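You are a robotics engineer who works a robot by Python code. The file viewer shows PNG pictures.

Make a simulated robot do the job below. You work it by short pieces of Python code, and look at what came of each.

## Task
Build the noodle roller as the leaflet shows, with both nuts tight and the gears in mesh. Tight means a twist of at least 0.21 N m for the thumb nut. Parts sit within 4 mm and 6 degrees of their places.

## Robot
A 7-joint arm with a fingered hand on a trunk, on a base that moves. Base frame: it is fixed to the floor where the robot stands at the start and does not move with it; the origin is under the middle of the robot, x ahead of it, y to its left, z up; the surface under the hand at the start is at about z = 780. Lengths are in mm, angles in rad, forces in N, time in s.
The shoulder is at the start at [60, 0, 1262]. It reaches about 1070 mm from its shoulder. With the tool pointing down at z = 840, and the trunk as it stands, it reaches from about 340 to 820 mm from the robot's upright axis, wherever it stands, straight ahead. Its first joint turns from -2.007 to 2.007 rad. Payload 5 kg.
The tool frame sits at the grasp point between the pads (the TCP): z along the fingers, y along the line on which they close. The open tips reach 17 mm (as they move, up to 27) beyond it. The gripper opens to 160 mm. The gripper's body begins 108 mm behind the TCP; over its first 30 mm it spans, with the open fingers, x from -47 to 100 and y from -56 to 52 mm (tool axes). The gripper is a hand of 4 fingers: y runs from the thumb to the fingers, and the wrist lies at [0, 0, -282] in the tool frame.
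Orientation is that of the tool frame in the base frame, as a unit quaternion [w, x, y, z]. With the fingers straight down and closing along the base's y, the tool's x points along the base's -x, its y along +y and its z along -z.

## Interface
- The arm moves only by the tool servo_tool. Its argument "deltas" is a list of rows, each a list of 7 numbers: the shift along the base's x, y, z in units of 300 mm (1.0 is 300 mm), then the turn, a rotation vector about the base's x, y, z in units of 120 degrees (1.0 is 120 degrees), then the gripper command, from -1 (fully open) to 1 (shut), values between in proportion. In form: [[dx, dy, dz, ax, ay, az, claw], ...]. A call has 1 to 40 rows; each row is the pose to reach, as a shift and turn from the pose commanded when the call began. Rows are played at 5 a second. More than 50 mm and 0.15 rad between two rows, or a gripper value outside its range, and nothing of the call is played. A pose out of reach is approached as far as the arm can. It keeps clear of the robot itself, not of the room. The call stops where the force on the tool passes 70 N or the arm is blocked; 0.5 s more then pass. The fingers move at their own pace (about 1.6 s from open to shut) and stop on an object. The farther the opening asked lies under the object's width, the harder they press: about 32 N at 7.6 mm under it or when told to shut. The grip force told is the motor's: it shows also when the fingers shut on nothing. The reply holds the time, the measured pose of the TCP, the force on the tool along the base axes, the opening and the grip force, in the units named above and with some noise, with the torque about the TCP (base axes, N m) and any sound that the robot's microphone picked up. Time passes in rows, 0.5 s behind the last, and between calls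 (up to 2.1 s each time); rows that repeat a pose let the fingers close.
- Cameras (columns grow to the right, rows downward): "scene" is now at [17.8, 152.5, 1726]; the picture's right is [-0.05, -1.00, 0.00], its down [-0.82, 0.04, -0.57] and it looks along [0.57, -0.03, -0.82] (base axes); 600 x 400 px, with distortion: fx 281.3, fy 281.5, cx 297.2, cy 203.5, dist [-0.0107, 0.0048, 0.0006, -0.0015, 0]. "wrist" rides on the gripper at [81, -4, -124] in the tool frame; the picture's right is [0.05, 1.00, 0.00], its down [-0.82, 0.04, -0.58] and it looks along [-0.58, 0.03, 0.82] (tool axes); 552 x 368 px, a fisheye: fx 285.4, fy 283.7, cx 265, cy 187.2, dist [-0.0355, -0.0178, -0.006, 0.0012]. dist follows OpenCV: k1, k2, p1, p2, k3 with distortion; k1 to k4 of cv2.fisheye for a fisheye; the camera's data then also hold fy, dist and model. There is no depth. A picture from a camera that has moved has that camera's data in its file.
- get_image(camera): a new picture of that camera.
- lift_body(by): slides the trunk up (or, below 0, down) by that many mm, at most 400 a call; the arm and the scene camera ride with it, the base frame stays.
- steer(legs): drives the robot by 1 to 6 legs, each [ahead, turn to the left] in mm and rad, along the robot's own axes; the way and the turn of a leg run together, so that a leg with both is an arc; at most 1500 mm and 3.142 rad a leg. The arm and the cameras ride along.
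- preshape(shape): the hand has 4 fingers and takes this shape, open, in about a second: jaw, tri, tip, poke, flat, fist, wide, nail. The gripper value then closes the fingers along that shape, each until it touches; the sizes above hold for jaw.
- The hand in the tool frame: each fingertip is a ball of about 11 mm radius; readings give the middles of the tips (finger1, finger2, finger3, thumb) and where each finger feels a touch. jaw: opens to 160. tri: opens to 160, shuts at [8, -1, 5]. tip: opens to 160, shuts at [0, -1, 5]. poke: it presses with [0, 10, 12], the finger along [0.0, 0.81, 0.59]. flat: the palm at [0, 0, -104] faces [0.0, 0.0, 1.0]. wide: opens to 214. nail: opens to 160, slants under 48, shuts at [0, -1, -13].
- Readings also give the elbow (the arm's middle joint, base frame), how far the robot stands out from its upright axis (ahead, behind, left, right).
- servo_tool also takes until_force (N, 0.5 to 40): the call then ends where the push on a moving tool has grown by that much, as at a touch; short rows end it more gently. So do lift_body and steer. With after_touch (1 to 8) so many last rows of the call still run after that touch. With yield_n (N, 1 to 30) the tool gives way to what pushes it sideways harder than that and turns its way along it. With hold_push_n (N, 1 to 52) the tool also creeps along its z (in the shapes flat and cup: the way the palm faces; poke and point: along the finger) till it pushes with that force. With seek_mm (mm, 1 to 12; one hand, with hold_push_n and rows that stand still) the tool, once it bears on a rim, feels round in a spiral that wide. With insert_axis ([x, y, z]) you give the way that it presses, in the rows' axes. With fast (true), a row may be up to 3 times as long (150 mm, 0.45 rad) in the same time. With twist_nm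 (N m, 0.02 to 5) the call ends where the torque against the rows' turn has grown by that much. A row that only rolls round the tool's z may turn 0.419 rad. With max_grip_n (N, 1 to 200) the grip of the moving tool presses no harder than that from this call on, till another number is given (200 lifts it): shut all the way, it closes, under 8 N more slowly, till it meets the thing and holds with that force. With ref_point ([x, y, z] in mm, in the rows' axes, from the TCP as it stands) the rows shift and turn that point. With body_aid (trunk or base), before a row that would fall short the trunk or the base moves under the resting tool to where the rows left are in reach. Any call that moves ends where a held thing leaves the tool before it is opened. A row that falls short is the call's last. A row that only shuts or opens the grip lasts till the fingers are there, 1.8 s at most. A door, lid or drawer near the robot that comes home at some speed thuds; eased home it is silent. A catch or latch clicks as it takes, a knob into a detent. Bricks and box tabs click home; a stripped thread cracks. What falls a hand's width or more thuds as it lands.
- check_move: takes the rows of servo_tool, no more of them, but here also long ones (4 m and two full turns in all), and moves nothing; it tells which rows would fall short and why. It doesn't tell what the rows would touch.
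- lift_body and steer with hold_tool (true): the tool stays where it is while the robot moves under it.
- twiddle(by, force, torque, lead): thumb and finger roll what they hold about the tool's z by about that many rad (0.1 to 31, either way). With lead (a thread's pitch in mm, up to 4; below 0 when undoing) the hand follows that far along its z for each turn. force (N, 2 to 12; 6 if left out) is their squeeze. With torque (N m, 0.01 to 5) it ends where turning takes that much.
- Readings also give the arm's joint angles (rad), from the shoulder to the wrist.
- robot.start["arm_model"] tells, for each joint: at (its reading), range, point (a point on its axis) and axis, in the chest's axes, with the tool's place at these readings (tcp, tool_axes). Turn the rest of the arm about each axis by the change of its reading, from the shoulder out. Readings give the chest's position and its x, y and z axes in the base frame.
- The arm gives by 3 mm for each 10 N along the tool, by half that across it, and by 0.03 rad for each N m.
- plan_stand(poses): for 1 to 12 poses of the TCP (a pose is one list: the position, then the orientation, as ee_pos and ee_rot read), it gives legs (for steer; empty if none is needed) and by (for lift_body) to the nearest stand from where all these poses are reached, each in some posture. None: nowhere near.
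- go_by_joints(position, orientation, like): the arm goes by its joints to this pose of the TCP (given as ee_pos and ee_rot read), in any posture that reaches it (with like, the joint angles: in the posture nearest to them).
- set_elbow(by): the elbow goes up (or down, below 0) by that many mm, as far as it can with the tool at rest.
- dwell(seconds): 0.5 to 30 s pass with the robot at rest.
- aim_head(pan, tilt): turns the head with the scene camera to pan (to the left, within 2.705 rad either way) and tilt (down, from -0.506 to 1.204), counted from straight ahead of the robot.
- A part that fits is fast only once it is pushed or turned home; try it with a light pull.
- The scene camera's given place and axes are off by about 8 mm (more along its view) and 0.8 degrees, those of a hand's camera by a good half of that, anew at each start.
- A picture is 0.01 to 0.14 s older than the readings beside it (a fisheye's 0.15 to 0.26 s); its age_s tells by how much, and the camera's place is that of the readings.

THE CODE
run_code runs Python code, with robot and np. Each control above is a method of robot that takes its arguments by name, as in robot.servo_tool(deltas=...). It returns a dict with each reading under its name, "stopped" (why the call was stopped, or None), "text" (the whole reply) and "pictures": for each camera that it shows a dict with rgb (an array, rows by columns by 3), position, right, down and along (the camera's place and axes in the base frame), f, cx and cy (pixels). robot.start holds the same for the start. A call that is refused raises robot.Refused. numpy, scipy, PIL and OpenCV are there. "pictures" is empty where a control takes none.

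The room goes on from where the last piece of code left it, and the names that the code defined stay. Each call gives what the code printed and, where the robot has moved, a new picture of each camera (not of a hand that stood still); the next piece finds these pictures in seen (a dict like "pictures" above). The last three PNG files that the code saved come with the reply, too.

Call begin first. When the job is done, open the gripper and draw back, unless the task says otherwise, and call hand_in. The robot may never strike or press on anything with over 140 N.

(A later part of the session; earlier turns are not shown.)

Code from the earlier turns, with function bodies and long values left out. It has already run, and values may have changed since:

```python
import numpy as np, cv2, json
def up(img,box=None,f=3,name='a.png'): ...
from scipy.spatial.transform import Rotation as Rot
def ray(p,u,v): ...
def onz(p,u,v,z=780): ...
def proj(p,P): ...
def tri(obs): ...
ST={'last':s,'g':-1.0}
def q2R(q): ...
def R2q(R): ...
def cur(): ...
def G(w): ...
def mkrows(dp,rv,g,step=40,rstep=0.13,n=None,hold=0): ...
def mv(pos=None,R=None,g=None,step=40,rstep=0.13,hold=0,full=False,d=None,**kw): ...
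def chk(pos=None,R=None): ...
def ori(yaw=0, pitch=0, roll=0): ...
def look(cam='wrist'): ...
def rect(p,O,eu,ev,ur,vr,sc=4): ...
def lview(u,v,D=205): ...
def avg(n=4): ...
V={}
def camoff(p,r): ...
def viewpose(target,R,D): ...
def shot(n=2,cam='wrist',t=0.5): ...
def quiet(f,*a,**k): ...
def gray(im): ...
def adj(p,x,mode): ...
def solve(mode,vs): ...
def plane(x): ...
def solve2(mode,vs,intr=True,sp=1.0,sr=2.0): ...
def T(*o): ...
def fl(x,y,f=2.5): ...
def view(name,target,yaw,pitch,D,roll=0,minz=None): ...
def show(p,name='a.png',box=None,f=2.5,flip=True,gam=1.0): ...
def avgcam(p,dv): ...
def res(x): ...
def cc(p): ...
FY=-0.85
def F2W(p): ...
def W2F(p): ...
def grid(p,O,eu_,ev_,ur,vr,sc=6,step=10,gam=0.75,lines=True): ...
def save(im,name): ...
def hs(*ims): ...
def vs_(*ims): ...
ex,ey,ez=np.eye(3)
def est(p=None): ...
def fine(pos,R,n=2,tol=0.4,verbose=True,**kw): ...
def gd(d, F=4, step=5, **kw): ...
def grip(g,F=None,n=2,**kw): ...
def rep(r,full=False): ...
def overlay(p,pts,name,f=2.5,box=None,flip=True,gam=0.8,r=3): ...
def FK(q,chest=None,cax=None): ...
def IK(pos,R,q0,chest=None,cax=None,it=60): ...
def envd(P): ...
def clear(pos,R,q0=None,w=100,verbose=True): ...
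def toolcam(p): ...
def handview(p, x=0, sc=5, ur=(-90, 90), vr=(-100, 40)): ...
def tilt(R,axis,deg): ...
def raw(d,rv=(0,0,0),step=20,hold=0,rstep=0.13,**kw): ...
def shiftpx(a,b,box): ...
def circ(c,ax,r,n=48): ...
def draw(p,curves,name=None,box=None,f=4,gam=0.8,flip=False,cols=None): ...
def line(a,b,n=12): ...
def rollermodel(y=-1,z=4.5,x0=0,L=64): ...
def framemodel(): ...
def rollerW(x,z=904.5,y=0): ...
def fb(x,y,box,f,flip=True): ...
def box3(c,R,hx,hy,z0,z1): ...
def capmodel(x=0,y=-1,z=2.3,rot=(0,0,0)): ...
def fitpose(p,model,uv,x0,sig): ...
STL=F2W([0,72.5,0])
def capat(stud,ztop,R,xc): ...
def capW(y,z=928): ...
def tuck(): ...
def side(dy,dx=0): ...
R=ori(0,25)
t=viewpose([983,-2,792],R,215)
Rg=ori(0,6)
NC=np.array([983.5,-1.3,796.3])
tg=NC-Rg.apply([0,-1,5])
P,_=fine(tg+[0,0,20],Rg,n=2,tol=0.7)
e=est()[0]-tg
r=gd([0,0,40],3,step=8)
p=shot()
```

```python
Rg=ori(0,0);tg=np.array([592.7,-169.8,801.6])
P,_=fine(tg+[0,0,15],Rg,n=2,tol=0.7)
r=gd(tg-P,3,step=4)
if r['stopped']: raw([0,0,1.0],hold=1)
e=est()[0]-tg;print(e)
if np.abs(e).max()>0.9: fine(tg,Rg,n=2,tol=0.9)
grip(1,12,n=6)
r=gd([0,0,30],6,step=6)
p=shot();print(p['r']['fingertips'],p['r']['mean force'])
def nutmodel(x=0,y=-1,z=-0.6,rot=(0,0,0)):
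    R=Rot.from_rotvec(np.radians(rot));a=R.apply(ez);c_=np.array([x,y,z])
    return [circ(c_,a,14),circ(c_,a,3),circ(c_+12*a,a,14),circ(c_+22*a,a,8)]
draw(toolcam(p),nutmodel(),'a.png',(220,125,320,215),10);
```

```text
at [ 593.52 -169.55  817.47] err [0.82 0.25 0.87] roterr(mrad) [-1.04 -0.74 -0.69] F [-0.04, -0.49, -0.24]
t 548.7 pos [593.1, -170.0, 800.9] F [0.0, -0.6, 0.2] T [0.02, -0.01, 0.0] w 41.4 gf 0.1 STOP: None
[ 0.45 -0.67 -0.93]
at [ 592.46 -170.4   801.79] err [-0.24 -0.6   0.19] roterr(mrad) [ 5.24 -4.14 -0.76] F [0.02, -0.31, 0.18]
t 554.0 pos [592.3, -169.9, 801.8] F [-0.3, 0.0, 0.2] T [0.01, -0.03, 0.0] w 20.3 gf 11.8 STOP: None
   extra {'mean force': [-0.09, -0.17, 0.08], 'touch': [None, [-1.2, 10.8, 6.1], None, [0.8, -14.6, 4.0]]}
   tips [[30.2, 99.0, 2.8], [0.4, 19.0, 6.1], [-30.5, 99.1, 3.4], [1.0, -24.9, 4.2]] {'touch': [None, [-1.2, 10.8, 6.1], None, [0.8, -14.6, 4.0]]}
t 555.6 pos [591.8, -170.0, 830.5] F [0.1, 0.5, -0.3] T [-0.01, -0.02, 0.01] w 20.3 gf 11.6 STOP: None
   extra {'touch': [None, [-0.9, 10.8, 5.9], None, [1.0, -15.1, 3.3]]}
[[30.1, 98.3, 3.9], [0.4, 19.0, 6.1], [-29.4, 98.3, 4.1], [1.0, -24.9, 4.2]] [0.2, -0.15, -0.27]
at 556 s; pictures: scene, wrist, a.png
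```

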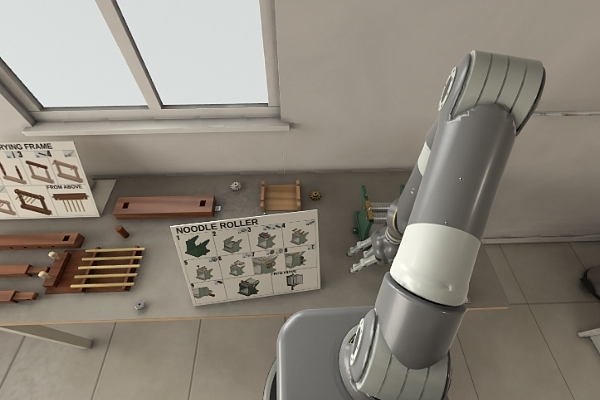

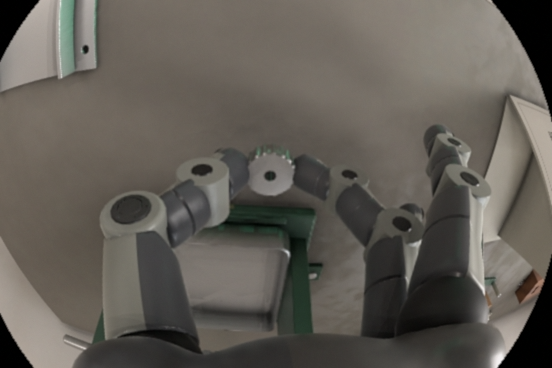

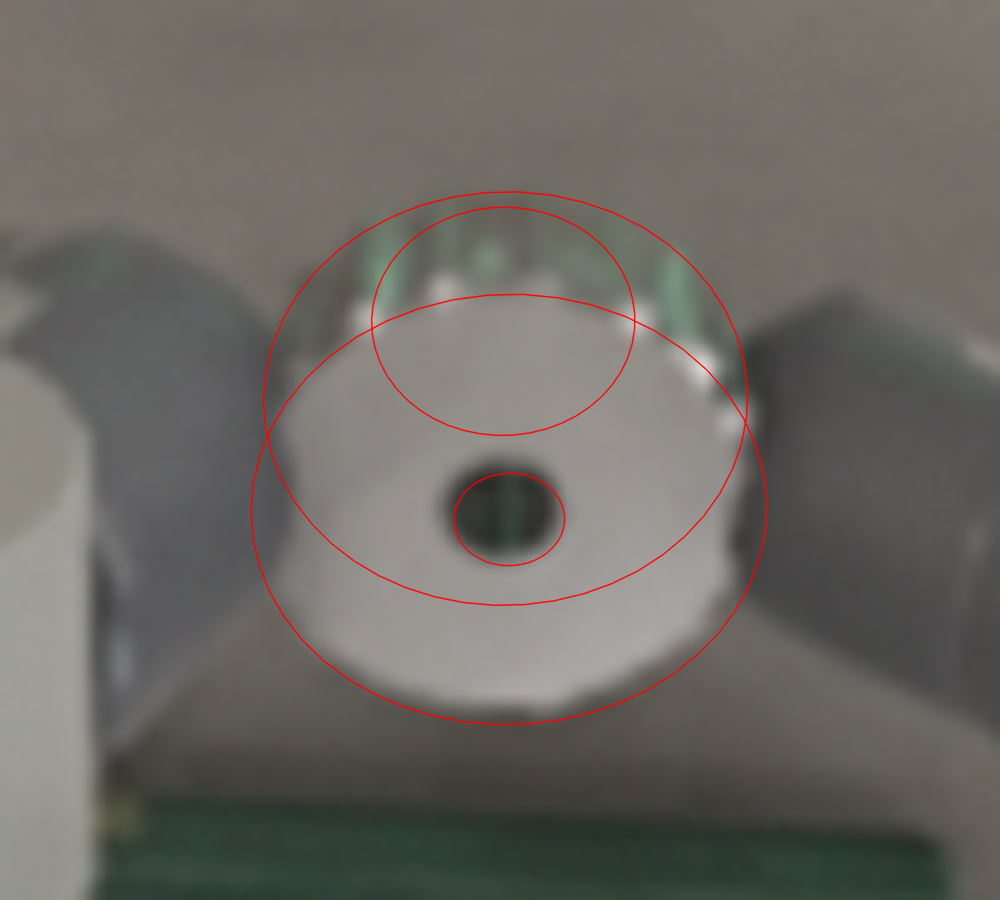

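```python
xn=np.array([0.6,-1.4,-0.6])
Rp=ori(FY)
quiet(mv,[610,-160,1000],Rp,step=25)
tg=STL+[0,0.6,0]-Rp.apply(xn)*[1,1,0]
quiet(mv,tg+[0,0,1000],Rp,step=25)
P,Rn=fine(tg+[0,0,988],Rp,n=2,tol=0.7)
p=shot();P,Rn=est(p);print(W2F(P))
save(hs(draw(p,framemodel()+capW(72.5),None,(220,70,320,215),7),draw(toolcam(p),nutmodel(*xn),None,(220,70,320,215),7)),'a.png')
```

```text
at [ 738.13 -138.64  988.85] err [-0.67  0.78  0.85] roterr(mrad) [-2.41  4.39 -1.22] F [0.1, -0.26, -0.61]
[ -0.14  75.26 988.85]
at 563 s; pictures: scene, wrist, a.png
```

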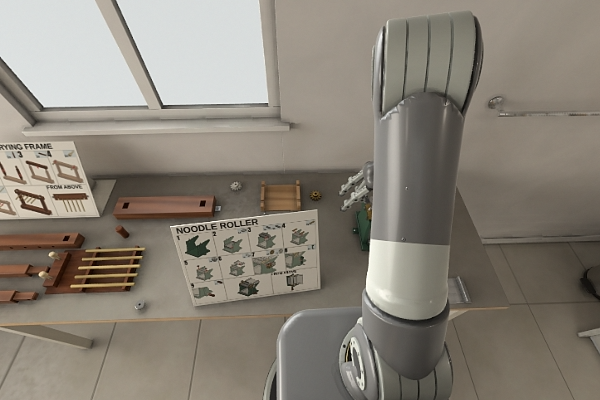

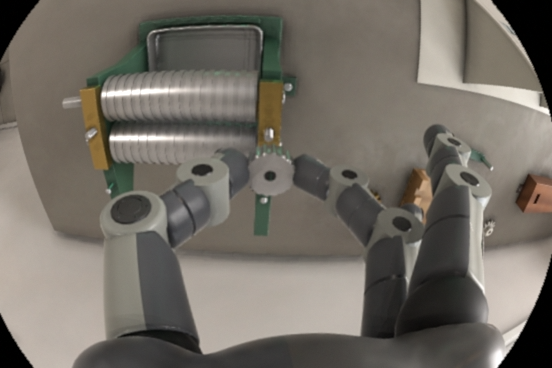

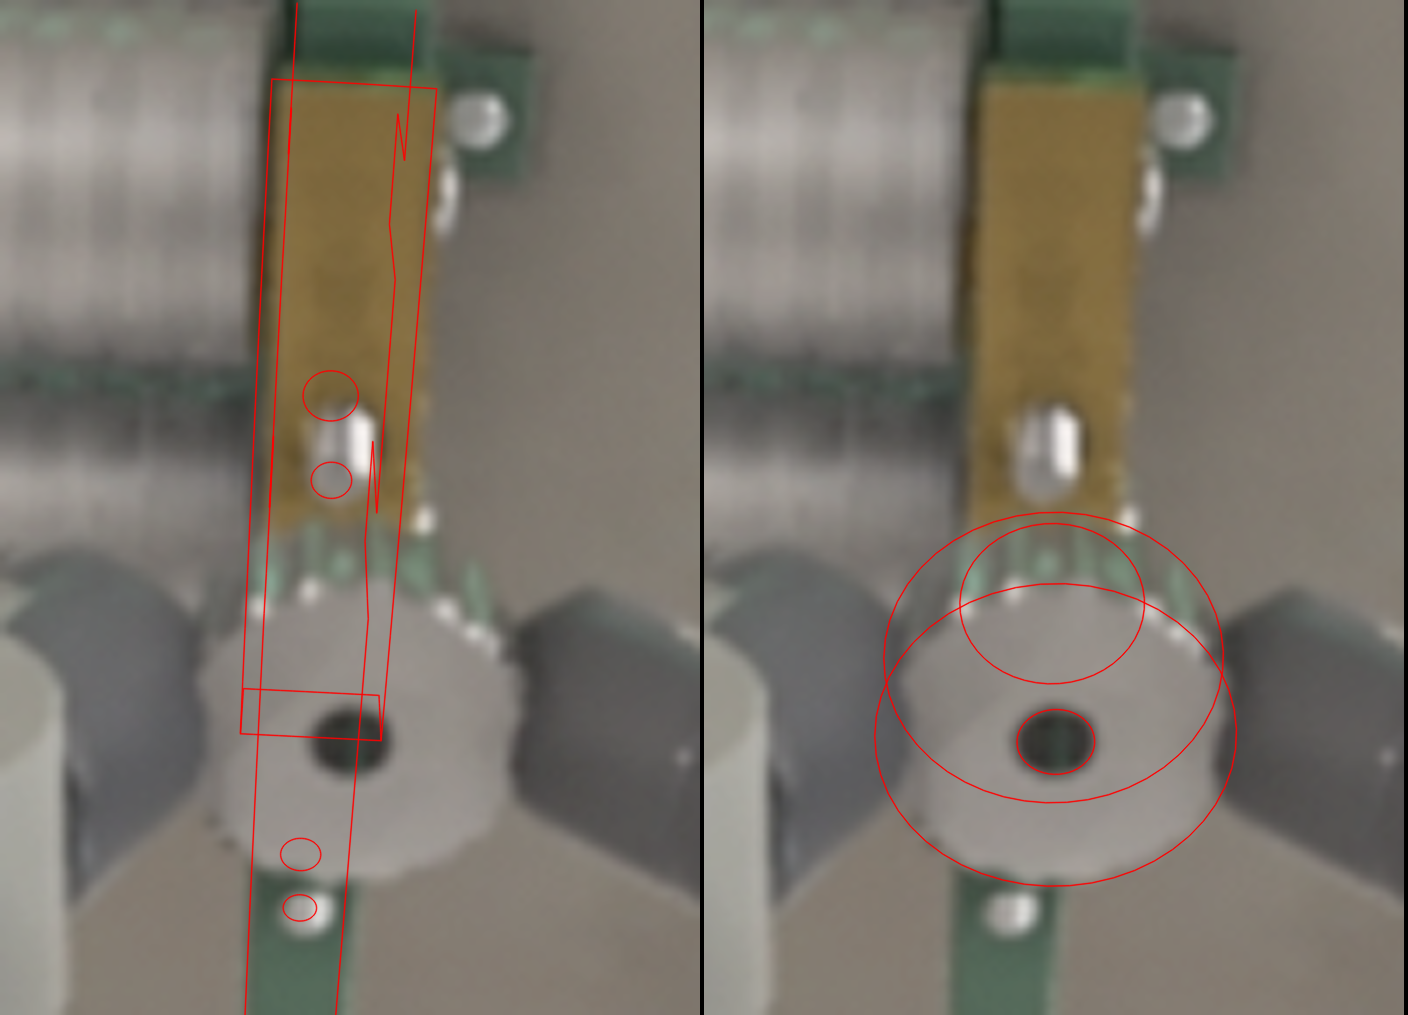

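```python
raw([0.7,-0.4,-20],hold=1)
P,Rn=est();c_=W2F(P+Rn.apply(xn+[0,0,22]));print('nut bottom',c_)
d=np.array([0,73.5,0])-c_;
if np.hypot(d[0],d[1])>0.6: raw([d[0]*0.7,d[1]*0.7,0],hold=1)
r=gd([0,0,-16],2.5,step=1)
p=shot();P,Rn=est(p);print('nut bottom',W2F(P+Rn.apply(xn+[0,0,22])),p['r']['mean force'])
save(hs(draw(p,framemodel()+capW(72.5),None,(220,70,320,260),5),draw(toolcam(p),nutmodel(*xn),None,(220,70,320,215),7)),'a.png')
```

```text
nut bottom [ -0.59  73.52 945.8 ]
t 567.7 pos [737.6, -140.4, 955.7] F [2.0, 0.0, -1.8] T [0.05, 0.01, 0.03] w 20.0 gf 12.3 STOP: stopped in row 14: the force on the tool changed by as much as was asked; the commanded pose now lies on the row's line, as far along as the tool got
   extra {'touch': [None, [-0.6, 11.1, 7.1], None, [1.2, -15.3, 3.7]], 'stopped in row 14': "the force on the tool changed by as much as was asked; the commanded pose now lies on the row's line, as far along as the tool got"}
nut bottom [ -1.18  72.76 933.18] [2.45, -0.26, -1.59]
at 568 s; pictures: scene, wrist, a.png
```

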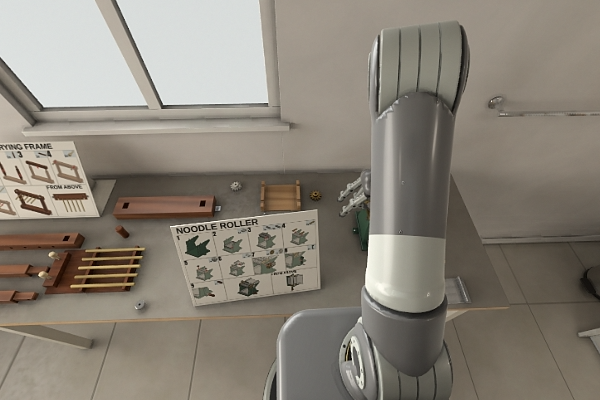

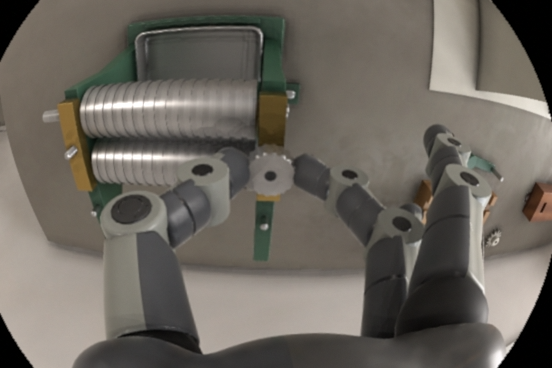

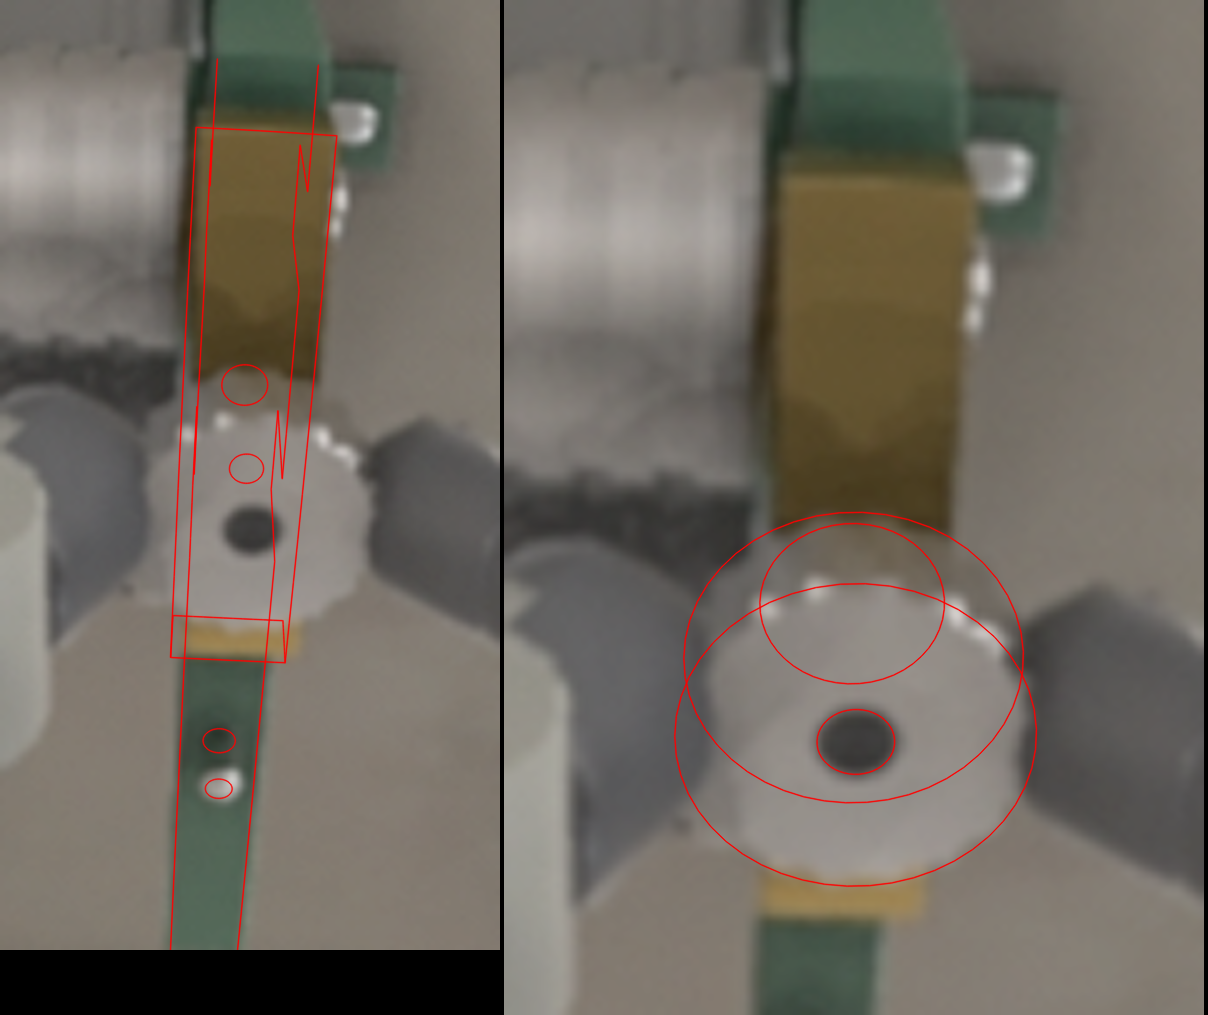

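```python
raw([0.6,0,0],hold=1)
r=gd([0,0,-6],3,step=1)
p=shot();P,Rn=est(p);print('nut bottom',W2F(P+Rn.apply(xn+[0,0,22])),p['r']['mean force'],p['r']['torque'])
```

```text
t 569.9 pos [737.9, -140.4, 955.4] F [-0.3, -0.6, 0.4] T [0.05, 0.03, 0.02] w 20.2 gf 11.8 STOP: stopped in row 4: the force on the tool changed by as much as was asked; the commanded pose now lies on the row's line, as far along as the tool got
   extra {'touch': [None, [-0.7, 10.7, 7.1], None, [1.3, -15.4, 3.6]], 'stopped in row 4': "the force on the tool changed by as much as was asked; the commanded pose now lies on the row's line, as far along as the tool got"}
nut bottom [ -0.86  72.79 932.86] [-0.26, -0.85, 0.95] [0.05, 0.02, -0.04]
at 570 s; pictures: scene, wrist
```

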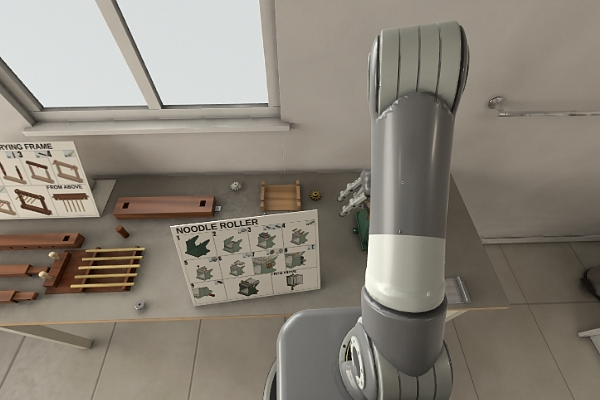

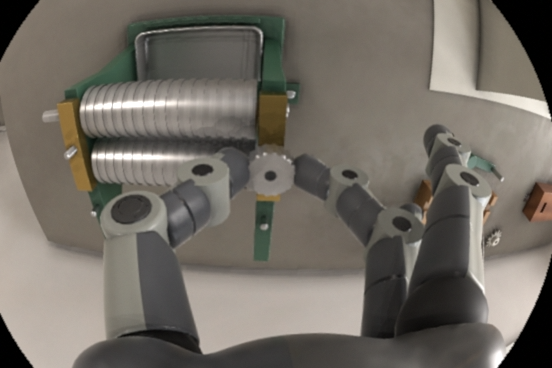

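```python
r=rep(robot.twiddle(by=6.28,force=7,torque=0.15,lead=1.0),True)
p=shot();P,Rn=est(p);print(W2F(P))
save(hs(draw(p,[circ(F2W([-0.5,72.8,z]),ez,3) for z in(955,950)],None,(220,120,320,215),8),draw(toolcam(p),nutmodel(*xn),None,(220,120,320,215),8)),'a.png')
```

```text
t 589.5 pos [738.8, -141.6, 954.3] F [0.8, 0.2, 0.5] T [0.01, 0.02, 0.04] w 28.9 gf 0.1 STOP: None
   extra {'mean force': [-0.04, -0.06, -0.18], 'fingers rolled': 6.283, 'strokes': 3}
clock: 589.5
ee_pos: [738.8, -141.6, 954.3]
ee_rot: [-0.003, 1.0, -0.009, -0.003]
ft_force: [0.8, 0.2, 0.5]
mean force: [-0.04, -0.06, -0.18]
torque: [0.01, 0.02, 0.04]
grip_width: 28.9
gripper_force: 0.1
shape: tip
fingertips: [[29.7, 123.8, -14.2], [-0.2, 26.5, 7.5], [-30.5, 123.4, -14.6], [-0.8, -26.9, 4.1]]
joint angles: [-0.461, 0.873, -0.899, 1.974, 0.724, 0.953, 0.325]
elbow: [552.3, 94.3, 1490.1]
trunk travel left (down, up): [-870.0, 120.0]
robot x, y, heading: [200.3, -20.5, 0.007]
stands out: [645.0, 302.0, 345.0, 345.0]
chest position: [201.4, -19.1, 1261.1]
chest axes: [[1.0, 0.0044, -0.0001], [-0.0044, 1.0, -0.0001], [0.0001, 0.0001, 1.0]]
head pan, tilt: [-0.052, 0.965]
fingers rolled: 6.283
strokes: 3
[  0.25  73.29 953.18]
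at 590 s; pictures: scene, wrist, a.png
```

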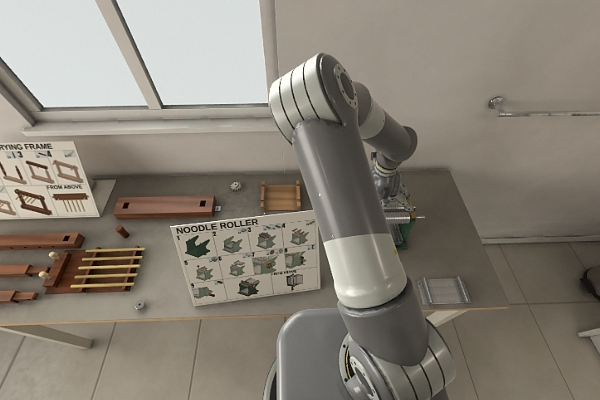

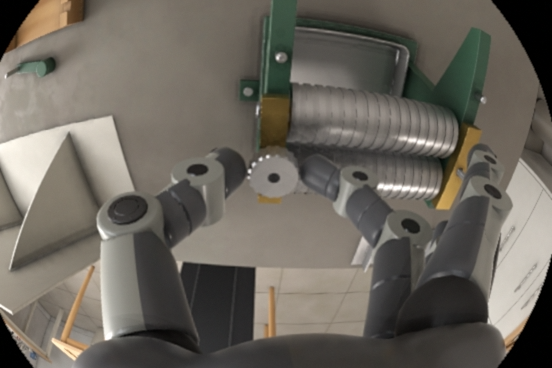

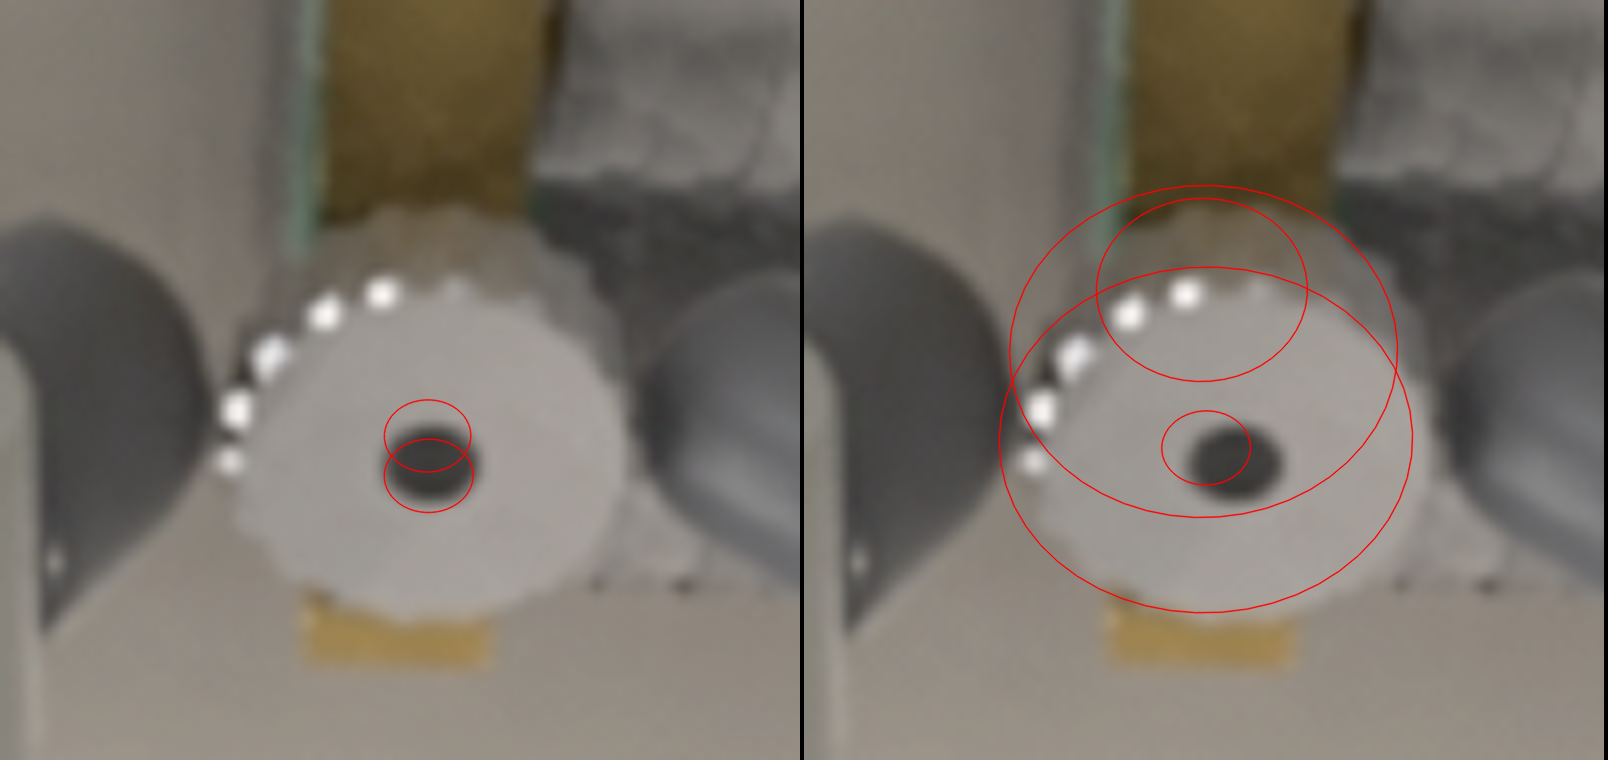

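```python
ST['g']=G(34)
raw(Rn.apply([-0.7,0.3,0])+[0,0,1.5],hold=2)
print(W2F(est()[0]))
r=rep(robot.twiddle(by=18.8,force=8,torque=0.15,lead=1.0),True)
p=shot();P,Rn=est(p);print(W2F(P))
save(hs(draw(p,[circ(F2W([0,72.8,z]),ez,3) for z in(955,950)],None,(220,120,320,215),8),draw(toolcam(p),nutmodel(0,0,0),None,(220,120,320,215),8)),'a.png')
```

```text
[ -1.05  73.36 954.52]
t 653.5 pos [738.2, -141.0, 951.0] F [0.5, -0.6, 0.7] T [0.0, 0.01, -0.02] w 31.7 gf 0.1 STOP: None
   extra {'mean force': [-0.19, 0.33, 0.16], 'fingers rolled': 18.675, 'strokes': 7}
clock: 653.5
ee_pos: [738.2, -141.0, 951.0]
ee_rot: [-0.003, -0.069, 0.998, 0.002]
ft_force: [0.5, -0.6, 0.7]
mean force: [-0.19, 0.33, 0.16]
torque: [0.0, 0.01, -0.02]
grip_width: 31.7
gripper_force: 0.1
shape: tip
fingertips: [[29.7, 123.8, -14.2], [0.2, 25.6, 5.6], [-28.9, 124.7, -14.4], [-0.5, -27.2, 3.8]]
joint angles: [-0.663, 1.196, -1.236, 1.974, 0.946, 1.34, 3.012]
elbow: [570.4, 175.1, 1388.7]
trunk travel left (down, up): [-870.0, 120.0]
robot x, y, heading: [200.3, -20.5, 0.007]
stands out: [600.0, 302.0, 345.0, 345.0]
chest position: [201.4, -19.0, 1261.2]
chest axes: [[1.0, 0.0043, -0.0001], [-0.0043, 1.0, -0.0001], [0.0001, 0.0001, 1.0]]
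head pan, tilt: [-0.052, 0.965]
fingers rolled: 18.675
strokes: 7
[  0.41  72.79 949.81]
at 654 s; pictures: scene, wrist, a.png
```

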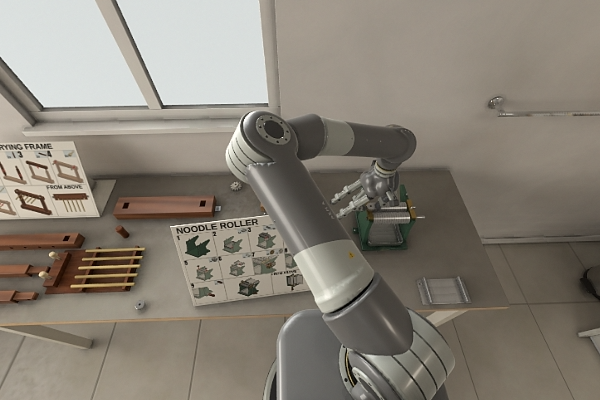

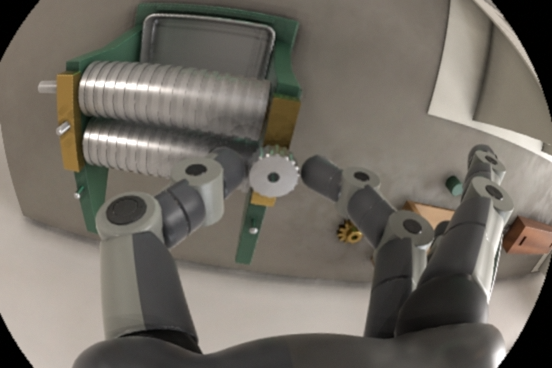

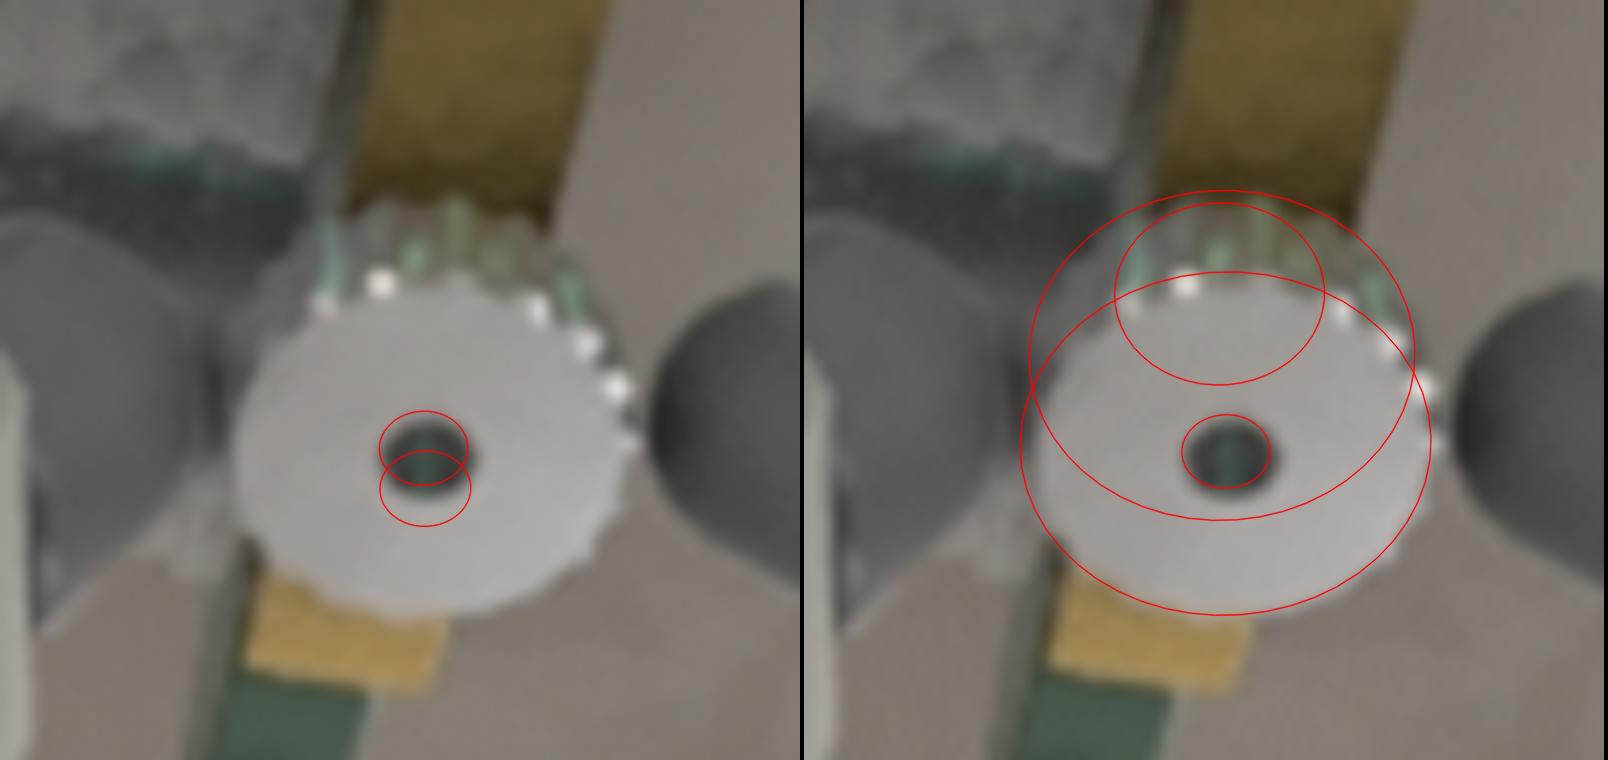

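```python
ST['g']=G(34)
raw([0,0,1.7],hold=2)
r=rep(robot.twiddle(by=12.5,force=9,torque=0.15,lead=1.0),True)
p=shot();P,Rn=est(p);print(W2F(P))
save(hs(draw(p,[circ(F2W([0,72.8,z]),ez,3) for z in(955,950)],None,(220,120,320,215),8),draw(toolcam(p),nutmodel(0,0,0),None,(220,120,320,215),8)),'a.png')
```

```text
t 734.9 pos [730.3, -163.2, 947.4] F [-0.4, 0.3, -0.5] T [-0.01, -0.02, 0.02] w 53.9 gf 0.0 STOP: the twist at the wrist rose to the torque asked for
   extra {'mean force': [0.52, -0.34, -0.36], 'fingers rolled': 7.261, 'strokes': 10}
clock: 734.9
ee_pos: [730.3, -163.2, 947.4]
ee_rot: [-0.017, -0.694, 0.72, 0.004]
ft_force: [-0.4, 0.3, -0.5]
mean force: [0.52, -0.34, -0.36]
torque: [-0.01, -0.02, 0.02]
grip_width: 53.9
gripper_force: 0.0
shape: tip
fingertips: [[30.2, 124.8, -15.0], [0.5, 37.4, 5.6], [-29.8, 125.9, -15.1], [0.2, -38.8, 3.9]]
joint angles: [-0.482, 0.944, -0.976, 1.969, 0.759, 1.011, 1.838]
elbow: [563.7, 106.1, 1469.3]
trunk travel left (down, up): [-870.0, 120.0]
robot x, y, heading: [200.4, -20.5, 0.007]
stands out: [618.0, 302.0, 345.0, 345.0]
chest position: [201.5, -19.1, 1260.8]
chest axes: [[1.0, 0.0027, -0.0001], [-0.0027, 1.0, -0.0001], [0.0001, 0.0001, 1.0]]
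head pan, tilt: [-0.052, 0.965]
fingers rolled: 7.261
strokes: 10
stopped: the twist at the wrist rose to the torque asked for
[ -7.89  50.95 947.1 ]
at 735 s; pictures: scene, wrist, a.png
```

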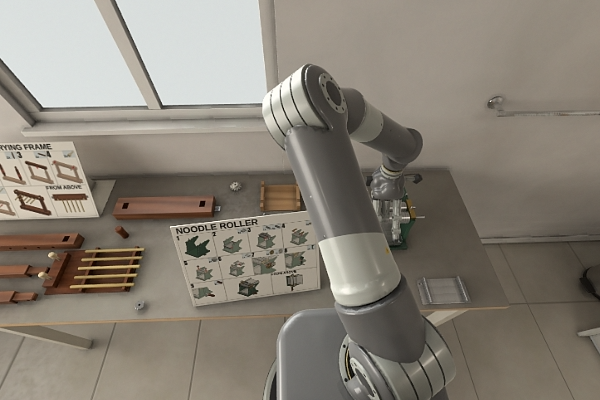

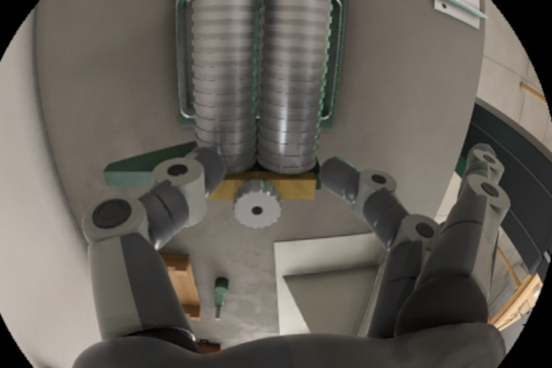

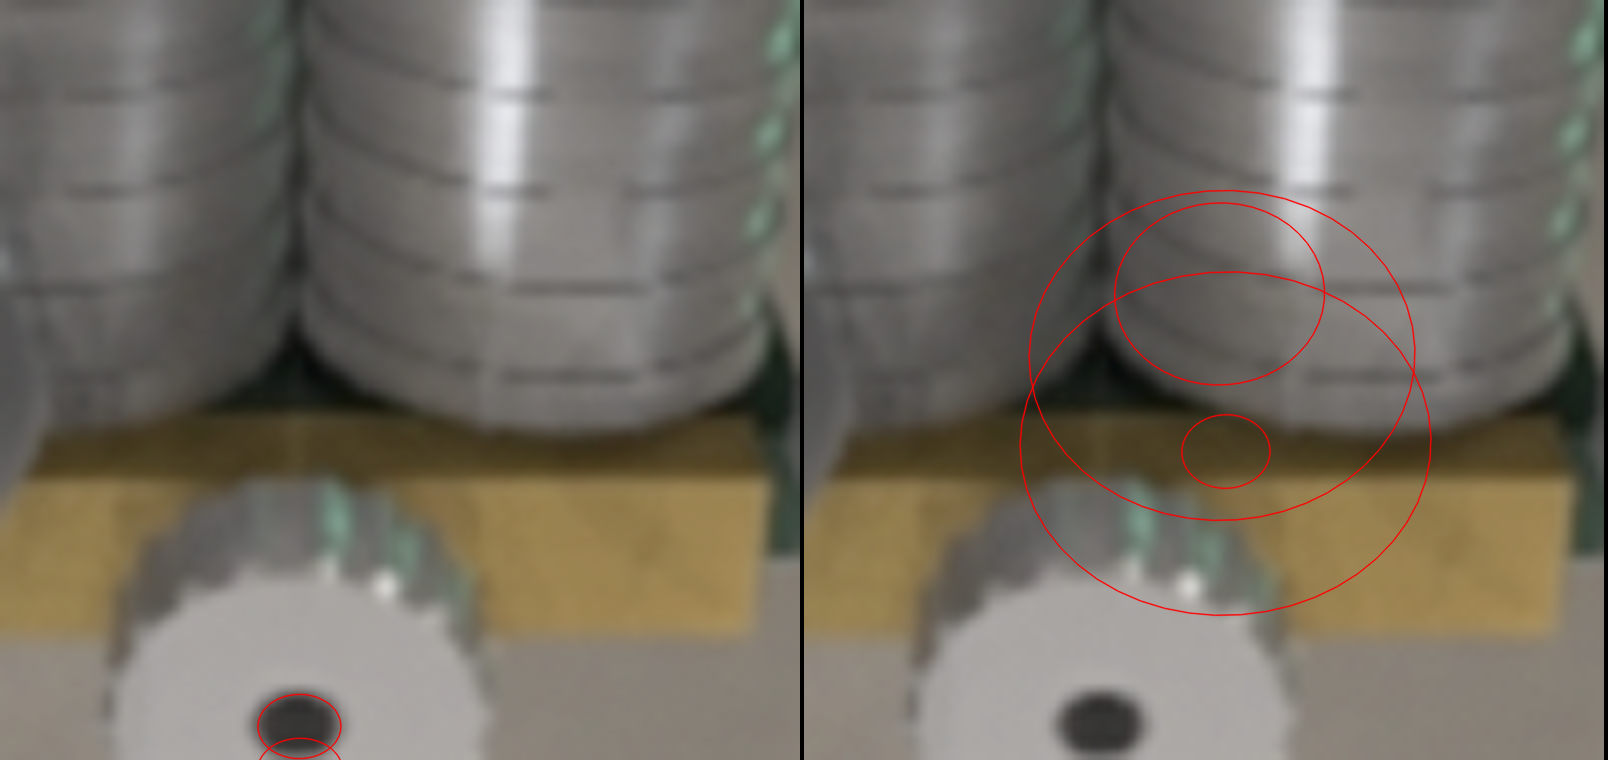

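```python
ST['g']=G(54)
r=gd([0,0,35],3,step=8)
quiet(mv,STL+[0,0,990],ori(-270+FY),g=G(70))
p=shot();V['a3']=p
def nutW(y,z=950): return [circ(F2W([0,y,z]),ez,3),circ(F2W([0,y,z]),ez,14)]
draw(p,capW(72.5)+nutW(72.8)+rollerW(21)+rollerW(-21),'a.png',(170,20,370,200),6);print(p['r']['joint angles'])
```

```text
t 737.1 pos [727.7, -163.7, 981.4] F [-0.2, 0.4, -0.9] T [-0.01, 0.0, -0.06] w 53.9 gf 0.0 STOP: None
[-0.559, 0.862, -1.031, 1.979, 0.684, 1.059, 1.871]
at 738 s; pictures: scene, wrist, a.png
```

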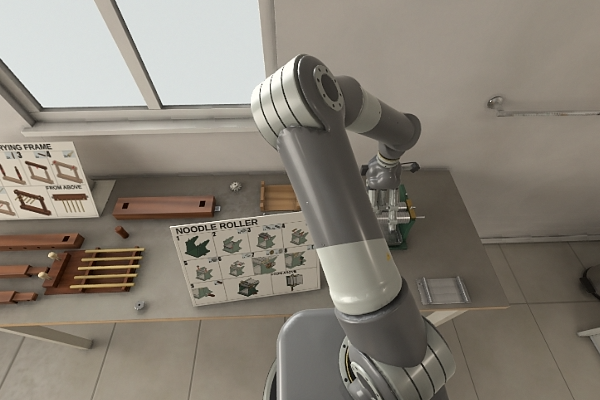

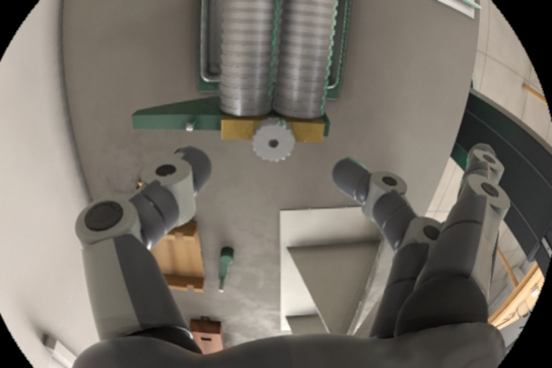

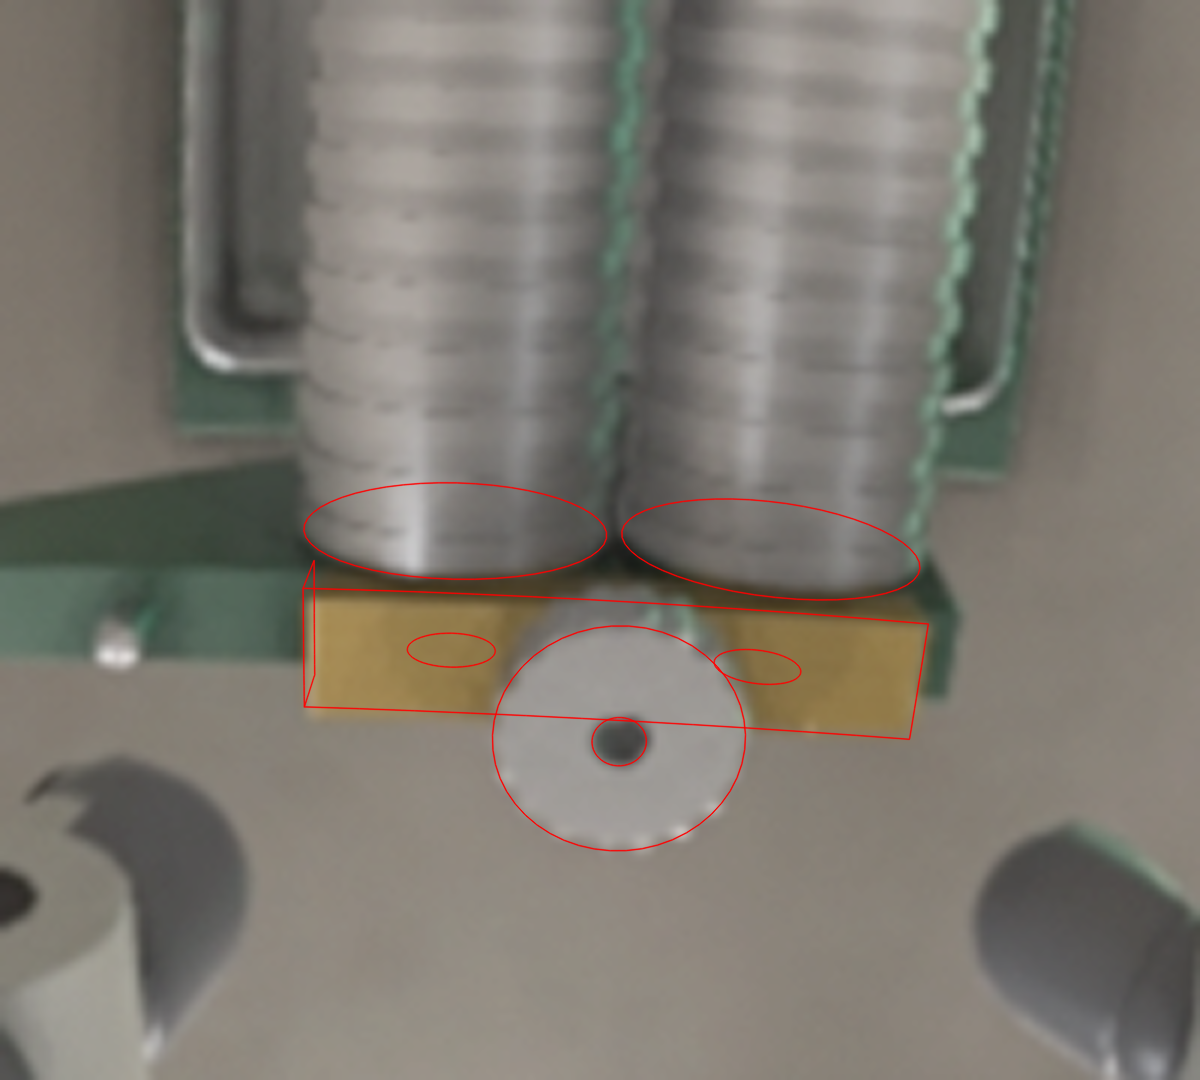

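```python
def meanT(n=4):
    rs=[robot.dwell(seconds=0.5) for i in range(n)];ST['last']=rs[-1]
    return np.mean([r['torque'] for r in rs],0),np.mean([r['mean force'] for r in rs],0)
def yawof(R): v=R.apply([-1,0,0]);return np.degrees(np.arctan2(v[1],v[0]))
NL=F2W([0,72.8,0])
Rp=ori(-140);tg=NL-Rp.apply([0,-1,0])+[0,0,950.6]
quiet(mv,tg+[0,0,30],Rp,g=G(42))
P,Rn=fine(tg+[0,0,12],Rp,n=2,tol=0.6)
r=gd(tg-P,3,step=3)
P,Rn=fine(tg,Rp,n=2,tol=0.7)
p=shot();draw(toolcam(p),nutmodel(0,-1,0.6),'a.png',(220,120,320,215),8)
```

```text
at [ 738.59 -142.52  963.31] err [-0.24 -0.64  0.71] roterr(mrad) [-0.91  3.08 -2.83] F [0.21, 0.28, -0.4]
t 746.4 pos [739.7, -141.1, 952.7] F [0.4, 0.8, 0.5] T [-0.02, 0.04, 0.01] w 40.8 gf 0.1 STOP: None
at [ 739.25 -141.07  950.5 ] err [ 0.43  0.8  -0.1 ] roterr(mrad) [-1.22  1.85 -2.59] F [-0.2, -0.17, 0.13]
at 750 s; pictures: scene, wrist, a.png
```

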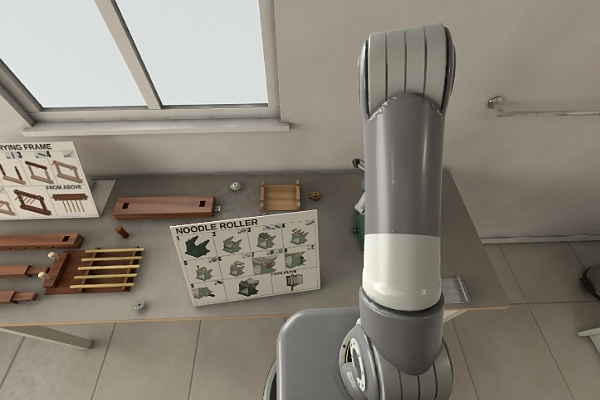

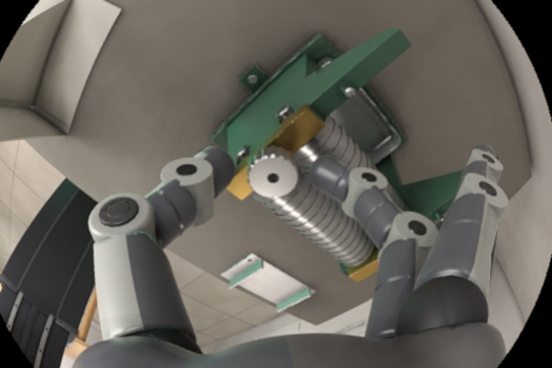

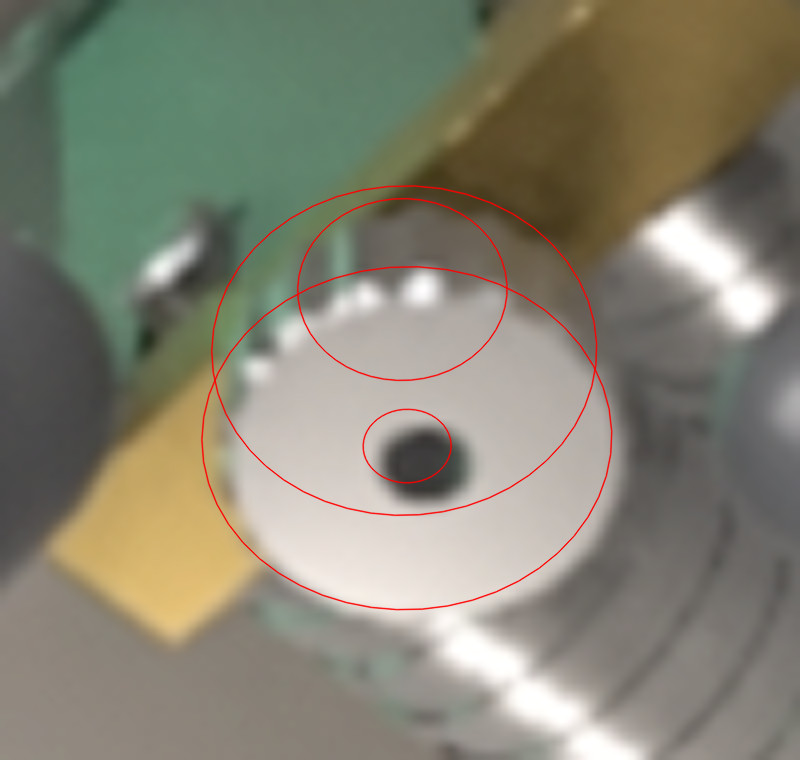

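```python
raw(Rn.apply([-1.2,1.0,0]),hold=1)
grip(1,25,n=6)
T0,F0=meanT();print('before',T0,F0)
def turn(ang,tw,step=0.03):
    n=int(min(40,np.ceil(abs(ang)/step)));R_=cur()[1];y0=yawof(R_)
    rows=mkrows(np.zeros(3),np.array([0,0,-ang]),ST['g'],n=n)
    r=robot.servo_tool(deltas=rows,twist_nm=tw,ref_point=list(map(float,R_.apply([0,-1,0]))));rep(r)
    Tm,Fm=meanT();print('  turned %.1f deg'%((y0-yawof(cur()[1])+180)%360-180),'T',Tm,'F',Fm,ST['last']['fingertips'][1::2],ST['last'].get('touch'))
    return r,Tm,Fm
pa=shot()
r,Tm,Fm=turn(0.9,0.25)
pb=shot();save(hs(up(pa['rgb'],(220,120,320,215),7),up(pb['rgb'],(220,120,320,215),7)),'a.png')
```

```text
t 752.4 pos [738.6, -141.0, 949.9] F [-0.9, 0.7, 0.4] T [-0.06, -0.01, 0.08] w 21.1 gf 25.1 STOP: None
   extra {'mean force': [-0.05, 0.17, 0.12], 'touch': [None, [-0.6, 11.8, 6.0], None, [1.0, -15.4, 4.9]]}
   tips [[30.0, 106.4, 0.1], [0.0, 18.9, 6.0], [-30.0, 98.9, 3.1], [-0.1, -24.3, 3.1]] {'touch': [None, [-0.6, 11.8, 6.0], None, [1.0, -15.4, 4.9]]}
before [-0.03 -0.04  0.11] [-0.36  0.16  0.04]
t 761.7 pos [739.0, -141.7, 950.7] F [-1.5, -0.9, -0.3] T [-0.07, -0.03, 0.22] w 21.0 gf 24.5 STOP: stopped in row 22: the torque grew by the amount asked; the commanded pose is now the measured one
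   extra {'touch': [None, [-0.8, 11.7, 6.2], None, [1.5, -15.4, 3.6]], 'stopped in row 22': 'the torque grew by the amount asked; the commanded pose is now the measured one'}
  turned 33.2 deg T [-0.04 -0.01  0.22] F [-0.57 -0.64  0.17] [[0.0, 18.9, 6.0], [-0.1, -24.3, 3.1]] [None, [-0.6, 12.0, 5.7], None, [2.1, -15.1, 4.1]]
at 764 s; pictures: scene, wrist, a.png
```

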